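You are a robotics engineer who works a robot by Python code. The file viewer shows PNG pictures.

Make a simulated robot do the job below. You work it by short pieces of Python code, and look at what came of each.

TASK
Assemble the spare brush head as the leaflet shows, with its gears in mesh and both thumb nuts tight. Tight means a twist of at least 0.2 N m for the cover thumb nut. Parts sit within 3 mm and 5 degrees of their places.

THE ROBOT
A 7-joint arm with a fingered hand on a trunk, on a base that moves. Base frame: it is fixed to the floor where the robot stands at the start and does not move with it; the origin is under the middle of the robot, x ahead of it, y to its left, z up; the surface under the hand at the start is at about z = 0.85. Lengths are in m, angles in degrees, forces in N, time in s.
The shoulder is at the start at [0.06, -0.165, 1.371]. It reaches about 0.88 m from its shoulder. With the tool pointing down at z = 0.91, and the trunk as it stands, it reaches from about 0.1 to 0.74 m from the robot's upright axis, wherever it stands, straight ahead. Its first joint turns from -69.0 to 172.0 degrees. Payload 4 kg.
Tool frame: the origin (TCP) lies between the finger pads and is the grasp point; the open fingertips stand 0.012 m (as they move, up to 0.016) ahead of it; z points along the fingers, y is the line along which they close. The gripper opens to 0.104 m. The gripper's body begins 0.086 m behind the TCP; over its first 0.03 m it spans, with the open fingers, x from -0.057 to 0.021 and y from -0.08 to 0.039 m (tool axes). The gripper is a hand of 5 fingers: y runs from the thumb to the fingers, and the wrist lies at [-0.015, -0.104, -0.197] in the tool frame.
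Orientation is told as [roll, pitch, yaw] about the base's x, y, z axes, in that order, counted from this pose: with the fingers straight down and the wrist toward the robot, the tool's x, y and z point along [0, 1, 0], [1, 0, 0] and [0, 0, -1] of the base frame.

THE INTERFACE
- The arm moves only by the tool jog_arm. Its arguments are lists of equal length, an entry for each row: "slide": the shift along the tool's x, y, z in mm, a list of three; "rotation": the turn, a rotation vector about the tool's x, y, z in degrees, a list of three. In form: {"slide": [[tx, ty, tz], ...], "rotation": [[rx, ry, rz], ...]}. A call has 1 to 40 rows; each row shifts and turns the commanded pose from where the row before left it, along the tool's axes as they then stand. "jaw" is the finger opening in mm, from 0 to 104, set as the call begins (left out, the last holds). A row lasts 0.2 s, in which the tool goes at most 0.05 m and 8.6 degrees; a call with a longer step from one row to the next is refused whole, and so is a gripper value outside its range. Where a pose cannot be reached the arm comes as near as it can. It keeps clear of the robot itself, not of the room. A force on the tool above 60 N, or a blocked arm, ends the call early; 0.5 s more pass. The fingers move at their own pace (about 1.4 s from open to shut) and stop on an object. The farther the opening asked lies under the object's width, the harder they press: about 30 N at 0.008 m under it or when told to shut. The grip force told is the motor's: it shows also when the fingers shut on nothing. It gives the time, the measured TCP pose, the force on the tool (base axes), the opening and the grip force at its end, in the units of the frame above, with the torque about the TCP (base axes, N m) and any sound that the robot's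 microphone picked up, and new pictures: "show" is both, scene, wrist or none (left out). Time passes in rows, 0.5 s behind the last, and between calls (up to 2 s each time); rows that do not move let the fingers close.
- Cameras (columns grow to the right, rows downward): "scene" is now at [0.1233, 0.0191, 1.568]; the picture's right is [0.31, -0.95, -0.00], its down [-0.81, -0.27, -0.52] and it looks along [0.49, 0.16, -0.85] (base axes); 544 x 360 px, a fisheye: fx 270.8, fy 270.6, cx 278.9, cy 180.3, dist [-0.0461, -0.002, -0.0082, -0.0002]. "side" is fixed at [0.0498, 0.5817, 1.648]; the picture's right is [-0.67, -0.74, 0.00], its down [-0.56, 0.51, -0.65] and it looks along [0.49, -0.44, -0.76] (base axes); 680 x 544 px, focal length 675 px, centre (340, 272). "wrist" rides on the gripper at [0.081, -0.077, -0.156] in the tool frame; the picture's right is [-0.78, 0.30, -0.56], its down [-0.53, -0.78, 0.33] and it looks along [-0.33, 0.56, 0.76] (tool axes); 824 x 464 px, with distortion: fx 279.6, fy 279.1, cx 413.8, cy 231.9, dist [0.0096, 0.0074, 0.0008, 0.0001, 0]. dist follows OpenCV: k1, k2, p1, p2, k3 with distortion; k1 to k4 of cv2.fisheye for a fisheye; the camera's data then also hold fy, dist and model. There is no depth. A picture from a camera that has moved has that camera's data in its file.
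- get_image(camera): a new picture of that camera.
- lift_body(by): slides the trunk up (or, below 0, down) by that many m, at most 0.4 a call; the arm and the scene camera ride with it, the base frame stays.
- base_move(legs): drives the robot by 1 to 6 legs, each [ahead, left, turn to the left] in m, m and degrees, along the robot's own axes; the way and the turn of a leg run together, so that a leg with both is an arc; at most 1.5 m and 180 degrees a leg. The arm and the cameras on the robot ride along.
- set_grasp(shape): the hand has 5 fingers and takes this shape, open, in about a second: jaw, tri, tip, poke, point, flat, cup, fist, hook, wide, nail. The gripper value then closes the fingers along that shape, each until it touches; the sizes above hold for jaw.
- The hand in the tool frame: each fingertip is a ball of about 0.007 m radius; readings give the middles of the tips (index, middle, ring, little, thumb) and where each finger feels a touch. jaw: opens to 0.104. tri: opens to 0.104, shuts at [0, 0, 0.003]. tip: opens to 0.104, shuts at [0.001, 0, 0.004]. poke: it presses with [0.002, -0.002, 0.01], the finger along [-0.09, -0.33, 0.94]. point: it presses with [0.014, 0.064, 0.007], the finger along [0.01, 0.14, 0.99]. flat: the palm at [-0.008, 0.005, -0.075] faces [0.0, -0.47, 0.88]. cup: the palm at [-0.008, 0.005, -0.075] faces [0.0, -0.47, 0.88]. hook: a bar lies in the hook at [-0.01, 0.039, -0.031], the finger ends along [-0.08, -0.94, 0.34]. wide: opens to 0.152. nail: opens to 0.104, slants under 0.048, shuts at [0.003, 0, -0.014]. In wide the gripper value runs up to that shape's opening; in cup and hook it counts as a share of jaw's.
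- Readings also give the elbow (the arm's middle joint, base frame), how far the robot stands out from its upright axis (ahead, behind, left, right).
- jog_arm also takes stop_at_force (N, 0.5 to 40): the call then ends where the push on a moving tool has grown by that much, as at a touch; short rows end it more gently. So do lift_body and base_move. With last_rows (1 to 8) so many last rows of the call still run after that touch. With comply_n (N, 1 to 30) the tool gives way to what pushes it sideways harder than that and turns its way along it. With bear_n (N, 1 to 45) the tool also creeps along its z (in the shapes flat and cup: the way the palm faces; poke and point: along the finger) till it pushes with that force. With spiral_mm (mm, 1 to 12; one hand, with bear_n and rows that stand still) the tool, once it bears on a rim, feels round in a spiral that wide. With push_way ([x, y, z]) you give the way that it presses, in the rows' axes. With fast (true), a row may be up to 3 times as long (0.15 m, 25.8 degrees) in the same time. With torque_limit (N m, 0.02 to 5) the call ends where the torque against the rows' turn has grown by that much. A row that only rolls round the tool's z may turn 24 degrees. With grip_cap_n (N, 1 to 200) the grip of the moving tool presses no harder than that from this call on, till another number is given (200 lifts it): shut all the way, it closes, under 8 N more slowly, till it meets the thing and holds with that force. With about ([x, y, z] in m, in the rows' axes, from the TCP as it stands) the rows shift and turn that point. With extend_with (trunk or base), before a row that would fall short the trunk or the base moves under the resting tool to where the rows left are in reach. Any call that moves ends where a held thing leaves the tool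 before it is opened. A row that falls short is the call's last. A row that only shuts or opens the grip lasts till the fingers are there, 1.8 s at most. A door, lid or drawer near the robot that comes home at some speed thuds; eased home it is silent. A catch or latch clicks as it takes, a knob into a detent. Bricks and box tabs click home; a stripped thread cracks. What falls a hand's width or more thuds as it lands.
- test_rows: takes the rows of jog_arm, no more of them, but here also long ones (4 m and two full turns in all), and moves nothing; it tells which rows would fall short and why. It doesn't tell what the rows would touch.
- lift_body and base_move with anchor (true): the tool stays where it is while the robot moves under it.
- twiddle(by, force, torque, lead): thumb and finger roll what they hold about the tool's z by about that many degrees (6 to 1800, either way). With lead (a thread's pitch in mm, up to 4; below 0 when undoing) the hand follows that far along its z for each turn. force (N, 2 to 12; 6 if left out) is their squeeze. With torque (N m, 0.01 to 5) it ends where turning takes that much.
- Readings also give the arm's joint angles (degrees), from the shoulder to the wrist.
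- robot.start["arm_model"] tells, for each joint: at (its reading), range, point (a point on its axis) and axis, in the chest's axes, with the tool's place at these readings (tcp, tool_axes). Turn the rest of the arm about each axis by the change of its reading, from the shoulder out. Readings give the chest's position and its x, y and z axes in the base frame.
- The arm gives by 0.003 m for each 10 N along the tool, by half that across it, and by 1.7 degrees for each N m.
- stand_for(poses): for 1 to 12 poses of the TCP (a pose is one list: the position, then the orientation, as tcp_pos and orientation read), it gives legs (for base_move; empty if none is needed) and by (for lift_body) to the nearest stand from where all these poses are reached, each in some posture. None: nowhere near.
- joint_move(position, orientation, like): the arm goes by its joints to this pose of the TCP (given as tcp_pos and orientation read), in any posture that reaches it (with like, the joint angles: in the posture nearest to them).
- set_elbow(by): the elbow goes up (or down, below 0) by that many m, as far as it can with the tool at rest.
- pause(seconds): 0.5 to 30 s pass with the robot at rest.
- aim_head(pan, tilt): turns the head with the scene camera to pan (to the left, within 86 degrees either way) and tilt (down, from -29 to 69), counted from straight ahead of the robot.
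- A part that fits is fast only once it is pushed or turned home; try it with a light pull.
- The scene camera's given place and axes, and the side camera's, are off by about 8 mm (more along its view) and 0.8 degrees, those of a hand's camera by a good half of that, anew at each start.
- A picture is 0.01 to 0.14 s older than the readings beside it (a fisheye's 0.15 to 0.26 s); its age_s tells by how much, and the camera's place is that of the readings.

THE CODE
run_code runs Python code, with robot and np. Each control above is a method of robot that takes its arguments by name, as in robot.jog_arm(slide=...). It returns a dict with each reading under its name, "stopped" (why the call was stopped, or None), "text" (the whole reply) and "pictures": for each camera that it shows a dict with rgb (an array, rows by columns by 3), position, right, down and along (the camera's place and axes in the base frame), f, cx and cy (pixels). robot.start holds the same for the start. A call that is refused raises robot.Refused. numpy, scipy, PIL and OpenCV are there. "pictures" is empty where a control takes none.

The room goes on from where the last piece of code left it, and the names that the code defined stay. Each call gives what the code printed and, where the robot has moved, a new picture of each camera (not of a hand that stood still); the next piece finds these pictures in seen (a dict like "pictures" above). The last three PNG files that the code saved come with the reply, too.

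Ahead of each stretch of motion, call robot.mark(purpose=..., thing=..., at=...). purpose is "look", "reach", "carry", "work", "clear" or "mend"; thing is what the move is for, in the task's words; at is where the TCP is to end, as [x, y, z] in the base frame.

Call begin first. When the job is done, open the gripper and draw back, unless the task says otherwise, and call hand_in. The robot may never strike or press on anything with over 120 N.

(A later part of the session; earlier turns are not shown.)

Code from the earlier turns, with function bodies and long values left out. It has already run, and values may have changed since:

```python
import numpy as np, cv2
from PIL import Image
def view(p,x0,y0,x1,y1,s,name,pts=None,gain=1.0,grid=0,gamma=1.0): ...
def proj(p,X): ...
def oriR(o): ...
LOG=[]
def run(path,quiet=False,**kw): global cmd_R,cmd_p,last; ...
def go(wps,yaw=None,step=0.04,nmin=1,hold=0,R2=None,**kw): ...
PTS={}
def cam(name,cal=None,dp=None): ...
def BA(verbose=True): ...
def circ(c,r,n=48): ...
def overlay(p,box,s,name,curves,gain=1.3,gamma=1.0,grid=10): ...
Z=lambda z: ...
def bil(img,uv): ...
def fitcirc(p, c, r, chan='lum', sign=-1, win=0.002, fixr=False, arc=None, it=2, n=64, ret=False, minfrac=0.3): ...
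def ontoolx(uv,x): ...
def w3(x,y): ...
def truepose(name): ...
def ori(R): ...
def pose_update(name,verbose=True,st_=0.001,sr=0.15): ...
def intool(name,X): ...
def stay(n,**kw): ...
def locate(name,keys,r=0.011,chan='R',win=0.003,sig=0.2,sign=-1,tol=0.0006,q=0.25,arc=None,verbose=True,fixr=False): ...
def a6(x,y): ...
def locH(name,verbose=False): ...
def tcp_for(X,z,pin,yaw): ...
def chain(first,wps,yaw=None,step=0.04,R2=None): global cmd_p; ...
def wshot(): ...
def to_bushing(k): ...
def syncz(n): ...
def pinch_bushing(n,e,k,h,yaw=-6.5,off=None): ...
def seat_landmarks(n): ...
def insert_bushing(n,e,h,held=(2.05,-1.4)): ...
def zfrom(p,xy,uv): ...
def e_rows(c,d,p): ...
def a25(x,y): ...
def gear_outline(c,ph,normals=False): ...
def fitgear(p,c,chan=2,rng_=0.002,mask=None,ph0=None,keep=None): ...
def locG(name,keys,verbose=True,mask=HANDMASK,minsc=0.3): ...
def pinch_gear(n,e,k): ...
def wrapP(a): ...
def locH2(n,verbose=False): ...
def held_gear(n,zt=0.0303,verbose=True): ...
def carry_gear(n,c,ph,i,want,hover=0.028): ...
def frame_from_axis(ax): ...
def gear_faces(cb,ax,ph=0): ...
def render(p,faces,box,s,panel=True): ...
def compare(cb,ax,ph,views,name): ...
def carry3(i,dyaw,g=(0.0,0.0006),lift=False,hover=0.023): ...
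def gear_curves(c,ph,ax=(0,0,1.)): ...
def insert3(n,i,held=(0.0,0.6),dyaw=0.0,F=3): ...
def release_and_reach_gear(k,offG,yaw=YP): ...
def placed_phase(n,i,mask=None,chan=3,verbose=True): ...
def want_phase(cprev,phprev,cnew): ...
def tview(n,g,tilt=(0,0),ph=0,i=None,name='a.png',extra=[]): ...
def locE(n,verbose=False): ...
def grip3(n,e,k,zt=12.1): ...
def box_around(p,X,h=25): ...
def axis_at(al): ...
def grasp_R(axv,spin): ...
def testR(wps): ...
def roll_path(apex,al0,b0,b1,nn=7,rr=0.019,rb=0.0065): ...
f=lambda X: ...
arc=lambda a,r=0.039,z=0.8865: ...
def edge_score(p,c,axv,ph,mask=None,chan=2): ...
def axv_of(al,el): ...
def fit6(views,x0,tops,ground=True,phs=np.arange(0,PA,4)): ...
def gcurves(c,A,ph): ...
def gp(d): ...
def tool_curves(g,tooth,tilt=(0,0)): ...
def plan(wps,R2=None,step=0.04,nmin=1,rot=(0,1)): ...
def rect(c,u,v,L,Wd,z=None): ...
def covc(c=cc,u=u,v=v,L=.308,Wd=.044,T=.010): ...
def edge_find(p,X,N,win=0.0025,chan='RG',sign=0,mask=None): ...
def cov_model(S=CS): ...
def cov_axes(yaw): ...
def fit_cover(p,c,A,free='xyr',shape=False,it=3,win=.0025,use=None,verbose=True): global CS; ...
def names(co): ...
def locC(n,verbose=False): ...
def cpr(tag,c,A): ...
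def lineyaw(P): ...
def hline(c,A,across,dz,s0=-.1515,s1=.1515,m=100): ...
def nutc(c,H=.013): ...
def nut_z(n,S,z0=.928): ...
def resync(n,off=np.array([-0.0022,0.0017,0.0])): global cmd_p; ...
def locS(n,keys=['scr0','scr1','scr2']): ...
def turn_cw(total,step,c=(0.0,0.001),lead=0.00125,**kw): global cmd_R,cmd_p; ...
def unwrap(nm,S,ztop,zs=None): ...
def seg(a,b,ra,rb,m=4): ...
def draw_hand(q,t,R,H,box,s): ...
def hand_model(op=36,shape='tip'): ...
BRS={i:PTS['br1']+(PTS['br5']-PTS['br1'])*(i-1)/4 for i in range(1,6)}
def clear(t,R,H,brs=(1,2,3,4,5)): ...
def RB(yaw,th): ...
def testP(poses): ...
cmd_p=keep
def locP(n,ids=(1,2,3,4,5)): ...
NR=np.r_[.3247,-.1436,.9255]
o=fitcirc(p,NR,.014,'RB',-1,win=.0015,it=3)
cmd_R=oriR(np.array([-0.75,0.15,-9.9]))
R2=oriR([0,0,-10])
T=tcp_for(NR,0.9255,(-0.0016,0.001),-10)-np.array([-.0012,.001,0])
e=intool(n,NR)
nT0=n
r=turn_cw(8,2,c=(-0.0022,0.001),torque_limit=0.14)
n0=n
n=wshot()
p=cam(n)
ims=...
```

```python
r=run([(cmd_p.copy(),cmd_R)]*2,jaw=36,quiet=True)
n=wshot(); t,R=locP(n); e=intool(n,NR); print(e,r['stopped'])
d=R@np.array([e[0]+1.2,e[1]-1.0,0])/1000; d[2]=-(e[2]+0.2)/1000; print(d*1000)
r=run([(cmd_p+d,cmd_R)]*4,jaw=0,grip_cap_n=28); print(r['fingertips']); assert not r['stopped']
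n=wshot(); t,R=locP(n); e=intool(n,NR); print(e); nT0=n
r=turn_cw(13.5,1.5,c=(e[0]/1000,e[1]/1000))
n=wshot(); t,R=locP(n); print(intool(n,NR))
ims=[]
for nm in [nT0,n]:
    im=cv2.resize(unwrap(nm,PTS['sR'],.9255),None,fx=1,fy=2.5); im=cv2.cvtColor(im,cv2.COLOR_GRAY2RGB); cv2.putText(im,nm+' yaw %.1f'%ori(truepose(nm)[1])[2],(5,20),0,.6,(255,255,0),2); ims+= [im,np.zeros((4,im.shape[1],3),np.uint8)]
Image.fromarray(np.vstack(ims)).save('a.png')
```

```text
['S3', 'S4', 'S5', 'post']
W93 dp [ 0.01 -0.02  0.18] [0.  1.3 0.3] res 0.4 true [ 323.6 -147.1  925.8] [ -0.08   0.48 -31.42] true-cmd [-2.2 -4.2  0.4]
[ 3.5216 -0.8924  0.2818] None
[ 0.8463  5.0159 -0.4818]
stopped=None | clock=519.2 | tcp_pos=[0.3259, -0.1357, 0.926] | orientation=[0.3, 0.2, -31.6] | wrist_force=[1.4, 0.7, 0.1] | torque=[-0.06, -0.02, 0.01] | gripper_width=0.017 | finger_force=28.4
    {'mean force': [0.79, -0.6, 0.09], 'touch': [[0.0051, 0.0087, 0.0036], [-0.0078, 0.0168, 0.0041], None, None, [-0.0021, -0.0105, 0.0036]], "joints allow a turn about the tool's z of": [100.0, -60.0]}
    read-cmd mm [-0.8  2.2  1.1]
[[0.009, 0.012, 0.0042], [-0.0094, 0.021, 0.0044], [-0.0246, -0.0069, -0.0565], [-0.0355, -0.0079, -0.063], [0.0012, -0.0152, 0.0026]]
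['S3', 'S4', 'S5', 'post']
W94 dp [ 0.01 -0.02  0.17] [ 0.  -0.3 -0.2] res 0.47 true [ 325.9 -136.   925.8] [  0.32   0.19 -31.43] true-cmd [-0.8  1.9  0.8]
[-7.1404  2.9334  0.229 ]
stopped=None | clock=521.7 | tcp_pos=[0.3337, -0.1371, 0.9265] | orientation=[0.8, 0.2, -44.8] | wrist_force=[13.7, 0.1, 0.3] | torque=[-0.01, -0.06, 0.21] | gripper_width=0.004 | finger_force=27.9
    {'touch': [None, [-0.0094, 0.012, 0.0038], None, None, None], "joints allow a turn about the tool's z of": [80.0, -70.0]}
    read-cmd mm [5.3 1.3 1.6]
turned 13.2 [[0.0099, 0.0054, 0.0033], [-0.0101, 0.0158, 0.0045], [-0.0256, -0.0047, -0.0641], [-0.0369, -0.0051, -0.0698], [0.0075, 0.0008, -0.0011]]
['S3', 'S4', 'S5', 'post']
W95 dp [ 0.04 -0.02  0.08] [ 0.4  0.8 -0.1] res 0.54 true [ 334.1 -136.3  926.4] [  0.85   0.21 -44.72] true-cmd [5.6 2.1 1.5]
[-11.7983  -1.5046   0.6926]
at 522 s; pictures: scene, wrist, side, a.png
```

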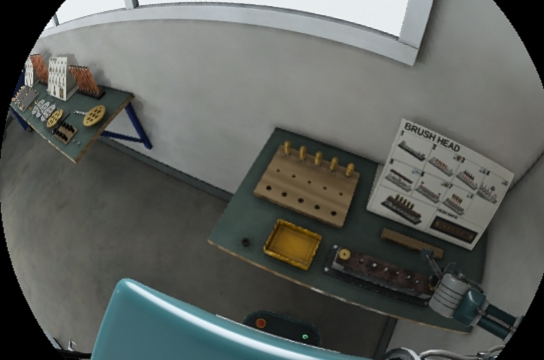

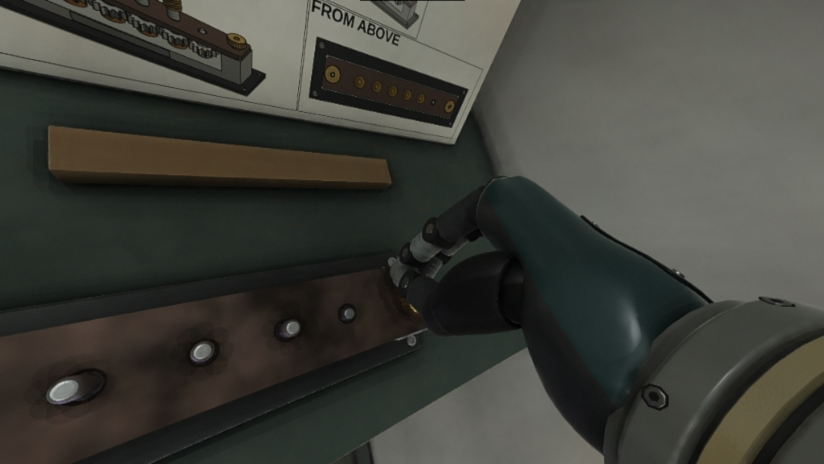

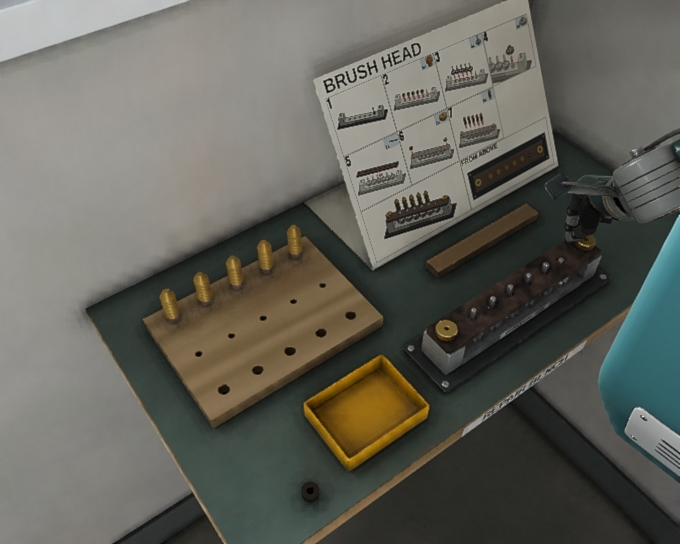

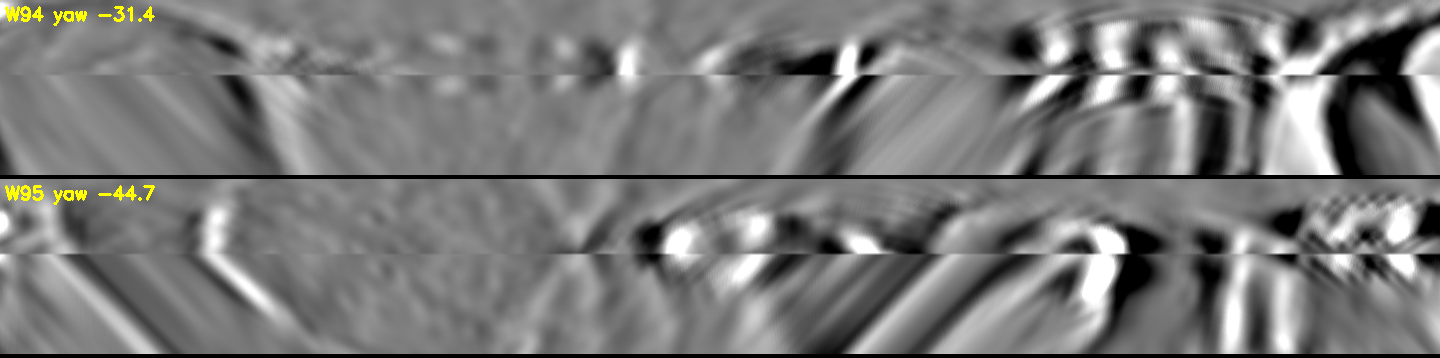

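```python
r=run([(cmd_p+dd,cmd_R) for dd in ([.006,.002,0.0005],[.008,.003,.006],[.007,.003,.016],[.004,.001,.024])],jaw=44)
for cp,kw,r_ in LOG[-22:]:
    print(r_['clock'],np.round((np.array(r_['tcp_pos'])-cp)*1000,1),r_['orientation'][2],r_['joint angles'],r_['elbow'],r_['wrist_force'],r_['torque'][2])
AMJ=robot.start['arm_model']; print({k:(v if k!='joints' else '') for k,v in AMJ.items()} if isinstance(AMJ,dict) else AMJ)
```

```text
stopped=None | clock=522.9 | tcp_pos=[0.3314, -0.1347, 0.9504] | orientation=[0.3, 0.6, -45.1] | wrist_force=[0.7, 0.3, 0.1] | torque=[0.0, -0.01, 0.0] | gripper_width=0.0428 | finger_force=0.1
    {"joints allow a turn about the tool's z of": [80.0, -170.0]}
    read-cmd mm [-1.   2.7  1.5]
381.2 [-0.9  2.1 -0.4] -64.6 [54.0, -6.1, -61.4, 24.7, 5.2, -67.9, 113.3] [0.3361, 0.0945, 1.1813] [-0.9, 0.7, -0.1] 0.03
383.0 [-1.4  1.5  0.2] -64.7 [55.0, -5.3, -67.1, 25.6, 10.4, -68.4, 114.8] [0.3401, 0.0911, 1.1826] [-0.7, -0.5, 0.0] 0.0
389.9 [-1.3  2.4 -0.3] -14.8 [25.9, 94.8, -84.1, 123.2, -13.2, -29.7, 120.3] [0.0599, -0.2963, 1.3751] [-0.1, -0.1, 0.1] 0.0
392.2 [-0.7  0.2  3.1] -14.9 [25.6, 94.0, -84.9, 121.7, -15.6, -29.3, 122.3] [0.0619, -0.2973, 1.374] [0.1, 0.5, 1.7] 0.02
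394.0 [-2.2  1.4 -0. ] -50.8 [25.7, 86.0, -83.4, 128.5, -0.3, -64.4, 137.9] [0.0822, -0.2936, 1.3283] [-1.3, -0.2, 0.5] 0.04
395.5 [-1.8  1.1 -0.1] -51.0 [25.7, 86.0, -83.4, 128.5, -0.3, -64.4, 137.9] [0.0822, -0.2936, 1.3283] [-0.2, -0.7, 0.6] 0.0
397.3 [-0.2  2.3 -1.5] -51.1 [29.2, 80.9, -81.0, 128.2, 10.6, -76.1, 124.9] [0.0994, -0.2907, 1.3034] [0.3, 0.1, -0.2] 0.0
397.8 [-0.9  1.7 -0.3] -51.1 [29.1, 81.3, -81.0, 128.5, 10.5, -76.0, 124.9] [0.0978, -0.2882, 1.305] [0.3, 0.4, 0.0] -0.01
489.8 [-2.1  0.1 -0.3] -7.8 [19.0, 94.5, -74.5, 127.0, -2.9, -37.5, 99.7] [0.0635, -0.2978, 1.3788] [0.1, 0.5, 0.0] 0.01
492.2 [-0.5 -0.3 -0.2] -7.7 [18.2, 91.6, -75.6, 124.0, -6.7, -37.3, 102.3] [0.0689, -0.2974, 1.3621] [-0.2, -0.2, -0.6] -0.02
494.2 [-0.1 -0.4 -0.4] -7.7 [18.2, 91.6, -75.6, 124.0, -6.7, -37.3, 102.3] [0.0689, -0.2974, 1.3621] [0.7, -0.6, -0.2] 0.0
502.7 [-9.8 -5.4  0.8] -104.1 [24.1, 66.2, -61.8, 118.0, 37.3, -107.5, 155.3] [0.1324, -0.2579, 1.2333] [-13.6, -13.7, -0.5] -0.13
503.9 [ -2.5  -3.9 -16. ] -103.7 [22.7, 69.7, -60.7, 120.5, 37.8, -105.4, 155.6] [0.1219, -0.2676, 1.2459] [-0.4, 0.4, -0.3] 0.0
507.6 [ -2.4  -5.3 -15.9] -9.8 [14.0, 92.7, -71.3, 125.5, -5.7, -39.6, 103.1] [0.0687, -0.2969, 1.3679] [0.4, 0.0, -0.2] 0.0
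508.2 [0.1 0.1 0.4] -9.8 [14.0, 91.7, -71.3, 125.1, -6.1, -39.8, 103.5] [0.0719, -0.2964, 1.3612] [0.4, -0.1, -0.2] 0.0
510.1 [-0.8 -0.5  2. ] -9.7 [14.0, 91.6, -71.4, 125.1, -6.4, -39.8, 103.6] [0.0719, -0.2964, 1.3612] [2.7, -1.9, 1.0] 0.03
514.0 [-0.5  1.5  0.8] -23.3 [14.3, 88.7, -70.5, 127.1, -1.2, -51.8, 109.8] [0.0731, -0.2954, 1.3423] [2.1, -0.8, -0.2] 0.21
515.4 [-2.2 -4.   0.7] -31.6 [14.9, 86.7, -69.7, 127.7, 2.6, -59.4, 112.9] [0.0794, -0.2917, 1.3334] [0.1, -6.1, -0.4] 0.03
517.9 [-2.2 -5.5  0.1] -31.6 [14.7, 87.0, -69.7, 127.5, 2.7, -59.0, 113.0] [0.0778, -0.2935, 1.3345] [-0.2, -0.5, 0.4] -0.02
519.2 [-0.8  2.2  1.1] -31.6 [14.8, 85.5, -69.5, 128.2, 2.2, -60.7, 112.9] [0.0805, -0.2921, 1.3258] [1.4, 0.7, 0.1] 0.01
521.7 [5.3 1.3 1.6] -44.8 [15.9, 81.3, -67.2, 128.3, 7.9, -72.0, 119.2] [0.0888, -0.2898, 1.3008] [13.7, 0.1, 0.3] 0.21
522.9 [-1.   2.7  1.5] -45.1 [17.3, 83.6, -65.6, 131.4, 11.9, -73.6, 117.3] [0.0864, -0.2926, 1.319] [0.7, 0.3, 0.1] 0.0
{'at': [22.37, 25.2, -8.11, 116.47, 21.93, -96.54, 17.78], 'range': [[-66.0, 170.0], [-23.0, 147.0], [-147.0, 147.0], [2.0, 144.0], [-164.0, 164.0], [-115.0, 115.0], [-172.0, 172.0]], 'point': [[0.0571, -0.0917, 0.0003], [0.0571, -0.1617, 0.0004], [0.0924, -0.2053, -0.0847], [0.1936, -0.3046, -0.277], [0.2783, -0.2798, -0.2214], [0.4273, -0.2132, -0.0775], [0.4606, -0.2134, -0.1213]], 'axis': [[0.0, -1.0, 0.0024], [-0.924, -0.0009, -0.3825], [0.3461, -0.4279, -0.835], [-0.0309, -0.8947, 0.4457], [0.6851, 0.3057, 0.6612], [0.2432, -0.9516, 0.188], [0.6041, -0.0031, -0.7969]], 'slides': [False, False, False, False, False, False, False], 'tcp': [0.5324, -0.199, -0.2745], 'tool_axes': [[0.0002, 1.0, -0.0038], [1.0, -0.0001, 0.0029], [0.0029, -0.0038, -1.0]]}
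at 523 s; pictures: scene, wrist, side
```

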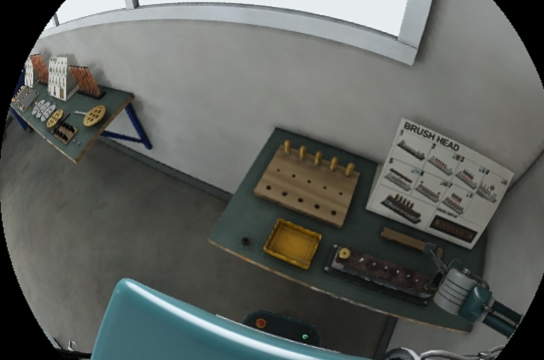

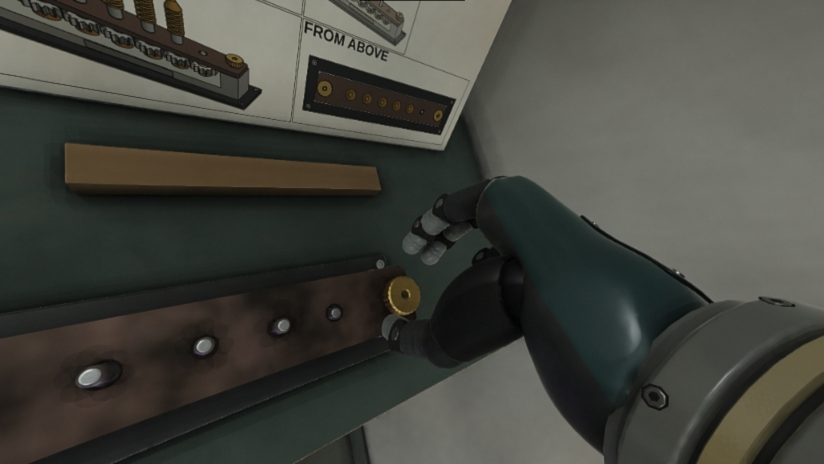

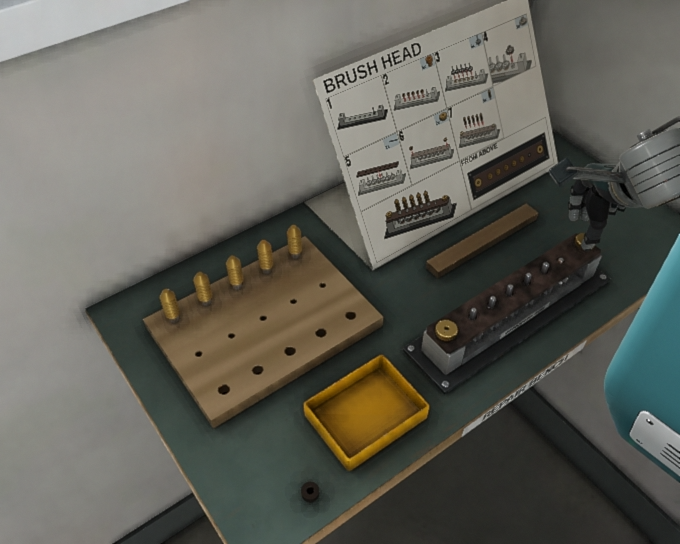

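```python
n=wshot(); t,R=locP(n); e=intool(n,NR); print(e)
robot.mark(purpose='mend',thing='thumb nut',at=[.3250,-.1425,.9255])
d=R@np.array([e[0]+1.3,e[1]-1.0,0])/1000; d[2]=-(e[2]+0.1)/1000; print(d*1000)
R2=oriR(ori(cmd_R)+[-0.1,-0.4,0])
r=run([(cmd_p+d*[kx,kx,k],R2) for kx,k in ((.55,.15),(.95,.45),(1,.75),(1,.93),(1,1))],jaw=38); assert not r['stopped']
n=wshot(); t,R=locP(n); p=cam(n); e=intool(n,NR); print(e)
o=fitcirc(p,NR,.014,'RB',-1,win=.0015,it=3); print(intool(n,o[0]),o[1:])
overlay(p,(360,240,460,340),9,'a.png',nutc(NR,.009),gain=1.8);
```

```text
['S3', 'S5', 'post']
W96 dp [-0.02 -0.03  0.24] [ 0.2 -0.9 -0.7] res 0.36 true [ 331.6 -135.6  949.7] [  0.31   0.56 -44.86] true-cmd [-0.8  1.7  0.8]
[-10.625    0.9677  24.1005]
[ -6.6003  -6.5871 -24.2005]
stopped=None | clock=524.1 | tcp_pos=[0.3256, -0.1427, 0.927] | orientation=[0.1, 0.3, -45.1] | wrist_force=[0.4, 0.0, 0.4] | torque=[-0.01, 0.01, -0.04] | gripper_width=0.0383 | finger_force=0.1
    {"joints allow a turn about the tool's z of": [80.0, -340.0]}
    read-cmd mm [-0.2  1.3  2.3]
['S3', 'S4', 'S5', 'post']
W97 dp [ 0.   -0.03  0.21] [-0.4  0.3 -1.5] res 0.53 true [ 325.2 -142.4  925.5] [  0.12   0.28 -44.89] true-cmd [-0.6  1.5  0.8]
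[-1.2116  0.4385  0.0173]
[-1.2347  0.2002  0.0185] (np.float64(0.01415319617604165), 0.15332322830292638, 64)
at 524 s; pictures: scene, wrist, side, a.png
```

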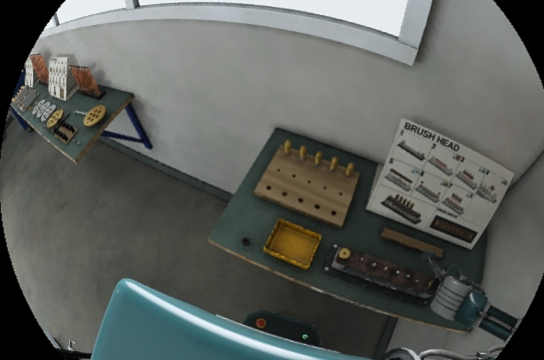

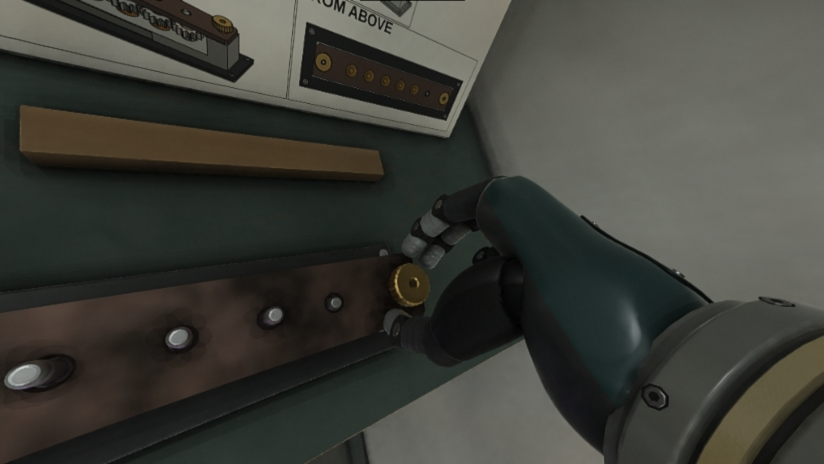

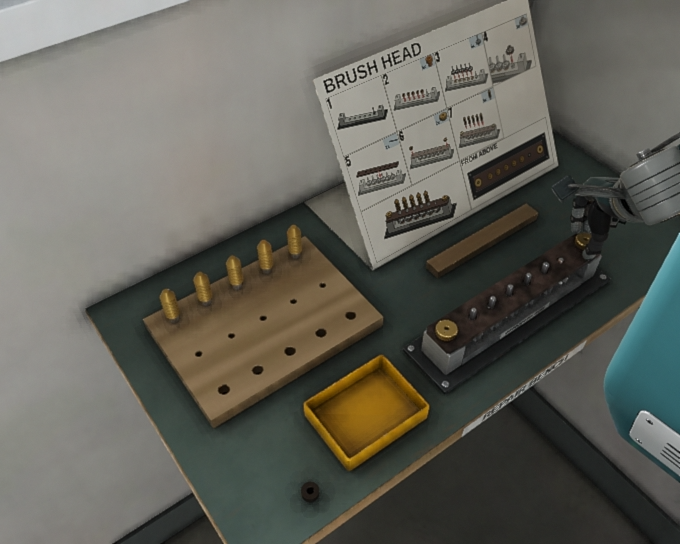

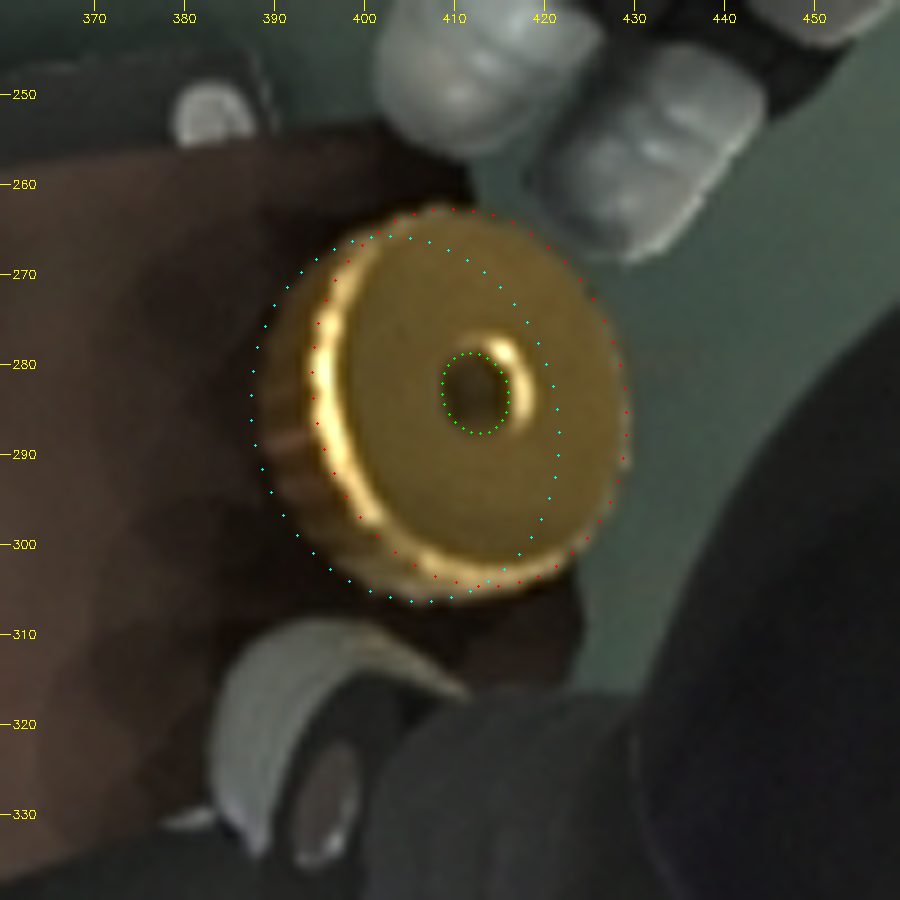

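```python
def knurl(nm,S=NR):
    q=cam(nm); t,R=truepose(nm); g=q['f32'].mean(2).astype(np.float32)
    c=fitcirc(q,S,.0033,'lum',1,win=.0012,it=2)[0]; yw=ori(R)[2]
    a=np.arange(78,126,0.25)+yw; out=0
    for r_ in np.linspace(.0131,.0143,5):
        v_=bil(g,proj(q,c+np.c_[np.cos(np.radians(a))*r_,np.sin(np.radians(a))*r_,np.zeros(len(a))]))
        v_=v_-np.polyval(np.polyfit(a-yw,v_,2),a-yw); out=out+np.sum(v_*np.hanning(len(a))*np.exp(1j*np.radians(a*24)))
    return round(np.degrees(np.angle(out))/24%15,1),round(abs(out)/500,1)
print([(k,knurl(k)) for k in ['W85','W86','W87','W88','W89','W90','W91','W92','W93','W94','W96','W97']])
r=run([(cmd_p.copy(),cmd_R)]*3,jaw=0,grip_cap_n=28); print(r['fingertips']); assert not r['stopped']
n=wshot(); t,R=locP(n); e=intool(n,NR); print(e,knurl(n))
assert abs(e[0]+1)<1.6
r=turn_cw(12,2,c=(e[0]/1000,e[1]/1000),lead=0)
n=wshot(); t,R=locP(n); print(intool(n,NR),knurl(n))
```

```text
[('W85', (np.float64(14.8), np.float64(6.9))), ('W86', (np.float64(15.0), np.float64(7.4))), ('W87', (np.float64(0.8), np.float64(6.8))), ('W88', (np.float64(8.9), np.float64(4.1))), ('W89', (np.float64(9.1), np.float64(5.7))), ('W90', (np.float64(9.9), np.float64(7.8))), ('W91', (np.float64(6.5), np.float64(7.2))), ('W92', (np.float64(6.7), np.float64(8.7))), ('W93', (np.float64(6.8), np.float64(8.6))), ('W94', (np.float64(6.3), np.float64(8.6))), ('W96', (np.float64(6.3), np.float64(8.4))), ('W97', (np.float64(6.1), np.float64(7.8)))]
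stopped=None | clock=525.8 | tcp_pos=[0.3255, -0.1427, 0.9271] | orientation=[0.1, 0.2, -45.0] | wrist_force=[0.2, -0.8, -0.1] | torque=[-0.02, 0.01, 0.04] | gripper_width=0.0199 | finger_force=20.0
    {'mean force': [0.26, -0.2, 0.08], 'touch': [[0.006, 0.0119, 0.0035], [-0.007, 0.012, 0.0029], None, None, [-0.0003, -0.0132, 0.0019]], "joints allow a turn about the tool's z of": [80.0, -340.0]}
    read-cmd mm [-0.3  1.3  2.4]
[[0.0086, 0.0166, 0.0037], [-0.0084, 0.0156, 0.003], [-0.0248, -0.0065, -0.061], [-0.0364, -0.0083, -0.0673], [-0.0001, -0.017, 0.0025]]
['S3', 'S4', 'S5', 'post']
W98 dp [-0.   -0.03  0.2 ] [-0.3  0.3 -1.5] res 0.55 true [ 325.2 -142.4  925.6] [  0.12   0.18 -44.8 ] true-cmd [-0.6  1.6  0.9]
[-1.225   0.5102  0.0746] (np.float64(6.3), np.float64(7.4))
stopped=None | clock=527.3 | tcp_pos=[0.3253, -0.142, 0.9263] | orientation=[0.4, 0.1, -56.4] | wrist_force=[0.6, 1.2, 1.0] | torque=[-0.04, 0.0, 0.19] | gripper_width=0.0177 | finger_force=27.9
    {'touch': [[0.0069, 0.0124, 0.0028], [-0.0073, 0.0132, 0.0035], None, None, [-0.0023, -0.0131, 0.0022]], "joints allow a turn about the tool's z of": [70.0, -150.0]}
    read-cmd mm [-0.8  2.1  1.6]
turned 11.4 [[0.0106, 0.0153, 0.0032], [-0.0109, 0.0166, 0.0035], [-0.0255, -0.0038, -0.0667], [-0.037, -0.006, -0.0702], [-0.0039, -0.0173, 0.0025]]
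['S4', 'S5', 'post']
W99 dp [ 0.02 -0.05  0.39] [ 0.4  0.3 -1.2] res 0.72 true [ 325.7 -141.7  925.1] [  0.45   0.09 -56.01] true-cmd [-0.4  2.4  0.4]
[-1.8894  1.0666 -0.4206] (np.float64(5.6), np.float64(8.1))
at 527 s; pictures: scene, wrist, side
```

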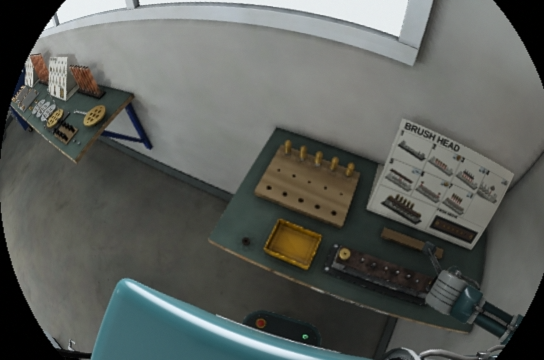

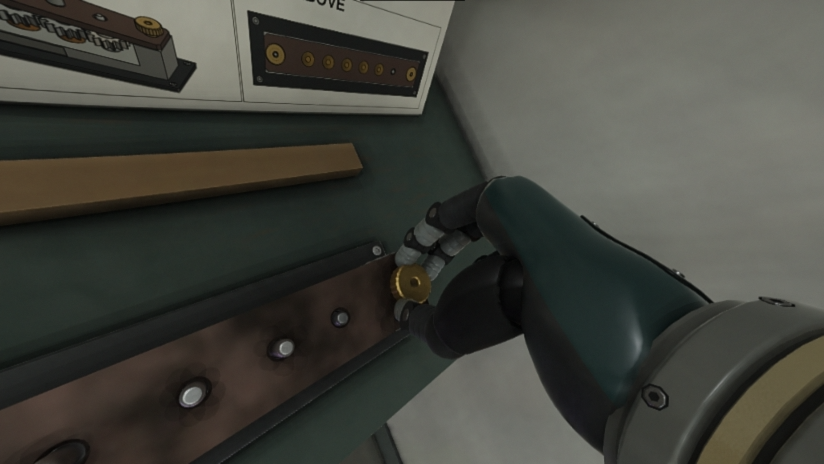

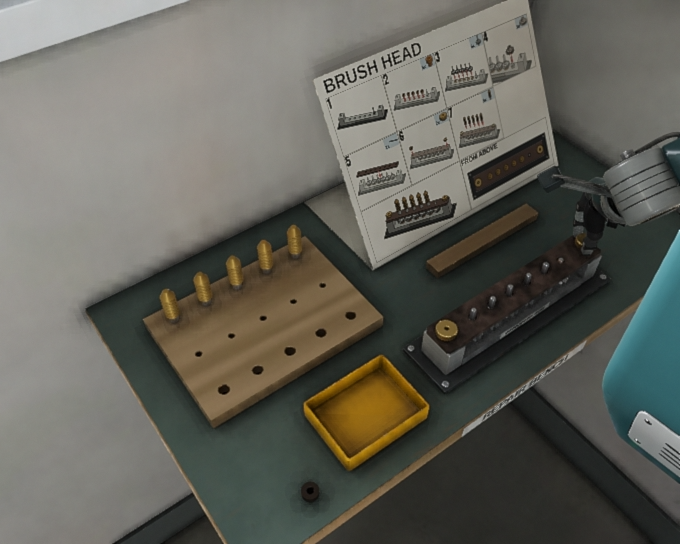

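```python
r=turn_cw(5,1.25,c=(-0.0015,0.0008),lead=0)
n=wshot(); t,R=locP(n); print(intool(n,NR),knurl(n))
```

```text
stopped=None | clock=528.3 | tcp_pos=[0.3251, -0.1423, 0.9258] | orientation=[0.3, 0.3, -62.0] | wrist_force=[2.6, 1.8, 0.5] | torque=[-0.02, -0.05, 0.17] | gripper_width=0.0188 | finger_force=27.9
    {'touch': [[0.0058, 0.0117, 0.0033], [-0.0085, 0.0126, 0.0025], None, None, [0.0003, -0.0116, 0.0025]], "joints allow a turn about the tool's z of": [70.0, -90.0]}
    read-cmd mm [-1.1  1.9  1.1]
turned 5.6 [[0.0083, 0.017, 0.0033], [-0.0113, 0.0156, 0.0026], [-0.0255, -0.0038, -0.0667], [-0.037, -0.006, -0.0702], [0.0002, -0.0166, 0.0024]]
['S4', 'S5', 'post']
W100 dp [ 0.03 -0.06  0.37] [ 1.3  0.7 -1.1] res 0.67 true [ 326.4 -141.6  924.7] [  0.37   0.3  -61.63] true-cmd [ 0.2  2.5 -0. ]
[-2.3881  0.9301 -0.8526] (np.float64(6.8), np.float64(6.6))
at 528 s; pictures: scene, wrist, side
```

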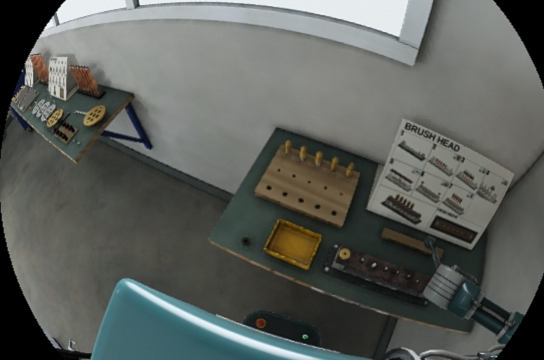

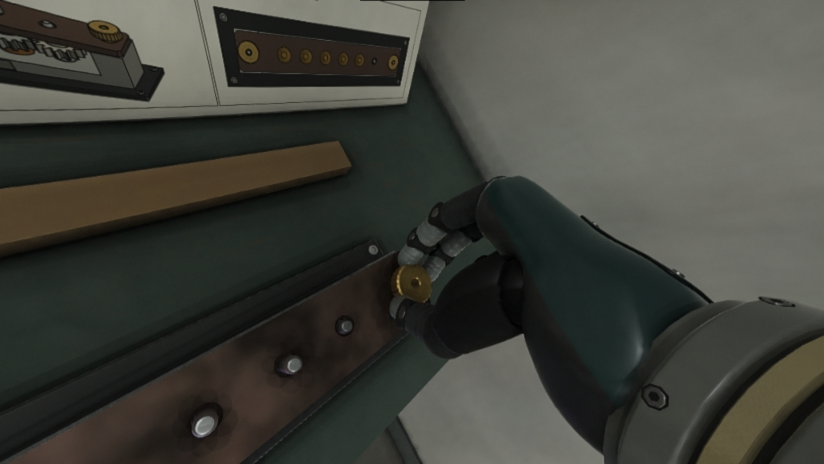

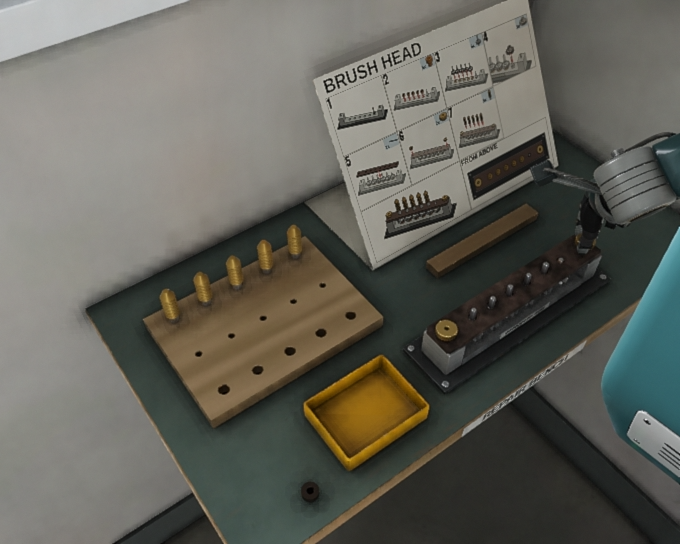

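```python
r=turn_cw(21,3,c=(-0.0015,0.0008),lead=0,torque_limit=0.17,jaw=0,grip_cap_n=200)
n=wshot(); t,R=locP(n); print(intool(n,NR),knurl(n))
```

```text
stopped=None | clock=530.0 | tcp_pos=[0.3258, -0.1429, 0.9257] | orientation=[0.3, 0.2, -82.5] | wrist_force=[3.4, 2.3, -0.4] | torque=[-0.03, -0.04, 0.34] | gripper_width=0.0166 | finger_force=29.9
    {'touch': [[0.0069, 0.0109, 0.0025], [-0.0081, 0.0129, 0.0039], None, None, [-0.0035, -0.0133, 0.0019]], "joints allow a turn about the tool's z of": [50.0, -110.0]}
    read-cmd mm [-0.8  1.7  1. ]
turned 20.5 [[0.0099, 0.0144, 0.0035], [-0.0101, 0.017, 0.0037], [-0.0255, -0.0038, -0.0667], [-0.037, -0.006, -0.0702], [-0.0046, -0.0169, 0.0018]]
['S5', 'post']
W101 dp [ 0.02 -0.04  0.06] [ 1.4  0.2 -0.4] res 1.19 true [ 327.2 -142.7  925.3] [  0.34   0.22 -82.44] true-cmd [0.6 1.9 0.6]
[-2.6093  0.5381 -0.2093] (np.float64(4.6), np.float64(4.7))
at 530 s; pictures: scene, wrist, side
```

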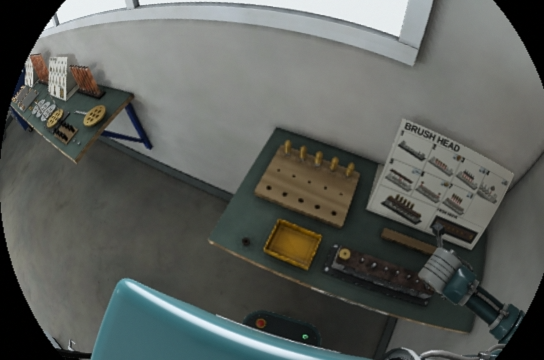

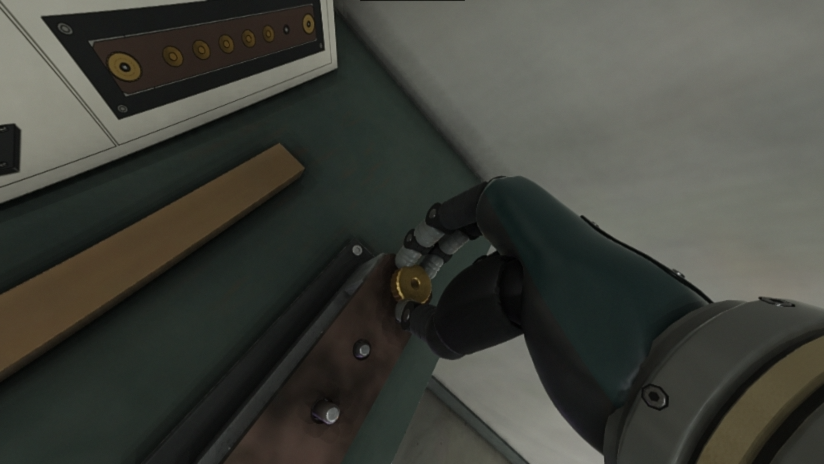

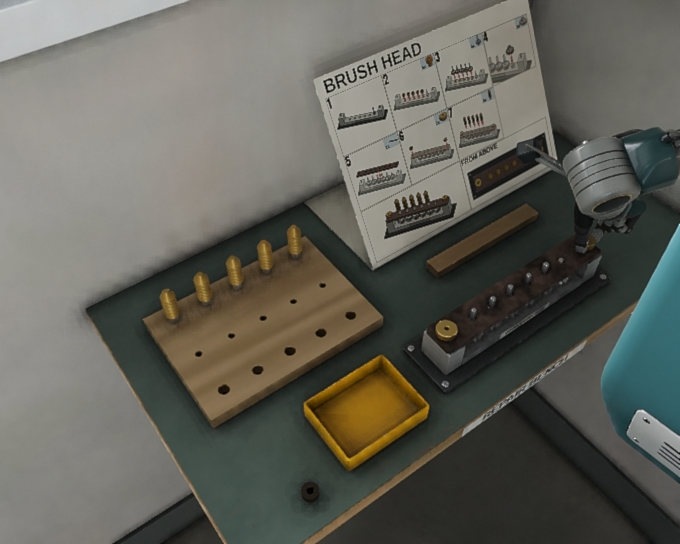

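```python
print([(k,knurl(k,np.r_[PTS['sL'][:2],.926])) for k in ['W74','W75','W76','W77','W78']])
def brushc(b,zs=((.9392,.004),(.926,.010),(.886,.009),(.871,.0065))): return [circ(np.r_[b[:2],z],r_,36) for z,r_ in zs]
ims=[]
for nm,i in [('W49',4),('W49',5),('W53',4),('W26',3),('W26',4),('W79',5),('W42',1),('W38',1)]:
    q=cam(nm); b=BRS[i]; uv=proj(q,np.array([b,np.r_[b[:2],.871]])); c_=uv.mean(0); h_=max(np.abs(uv[0]-uv[1]).max()/2+32,45)
    x0=int(np.clip(c_[0]-h_,0,824-2*h_)); y0=int(np.clip(c_[1]-h_,0,464-2*h_))
    im=overlay(q,(x0,y0,x0+2*h_,y0+2*h_),4,None,brushc(b),gain=1.6,gamma=.8,grid=20); im=cv2.resize(im,(440,440),interpolation=cv2.INTER_AREA); cv2.putText(im,nm+' br%d'%i,(300,430),0,.6,(0,255,0),2); ims.append(im)
Image.fromarray(np.vstack([np.hstack(ims[:4]),np.hstack(ims[4:])])).save('a.png')
view(cam('W63'),260,0,470,220,5,'b.png',gain=1.4,grid=20);
```

```text
[('W74', (np.float64(4.6), np.float64(8.1))), ('W75', (np.float64(4.5), np.float64(6.8))), ('W76', (np.float64(0.8), np.float64(8.6))), ('W77', (np.float64(13.4), np.float64(8.1))), ('W78', (np.float64(8.2), np.float64(11.6)))]
at 530 s; pictures: a.png, b.png
```

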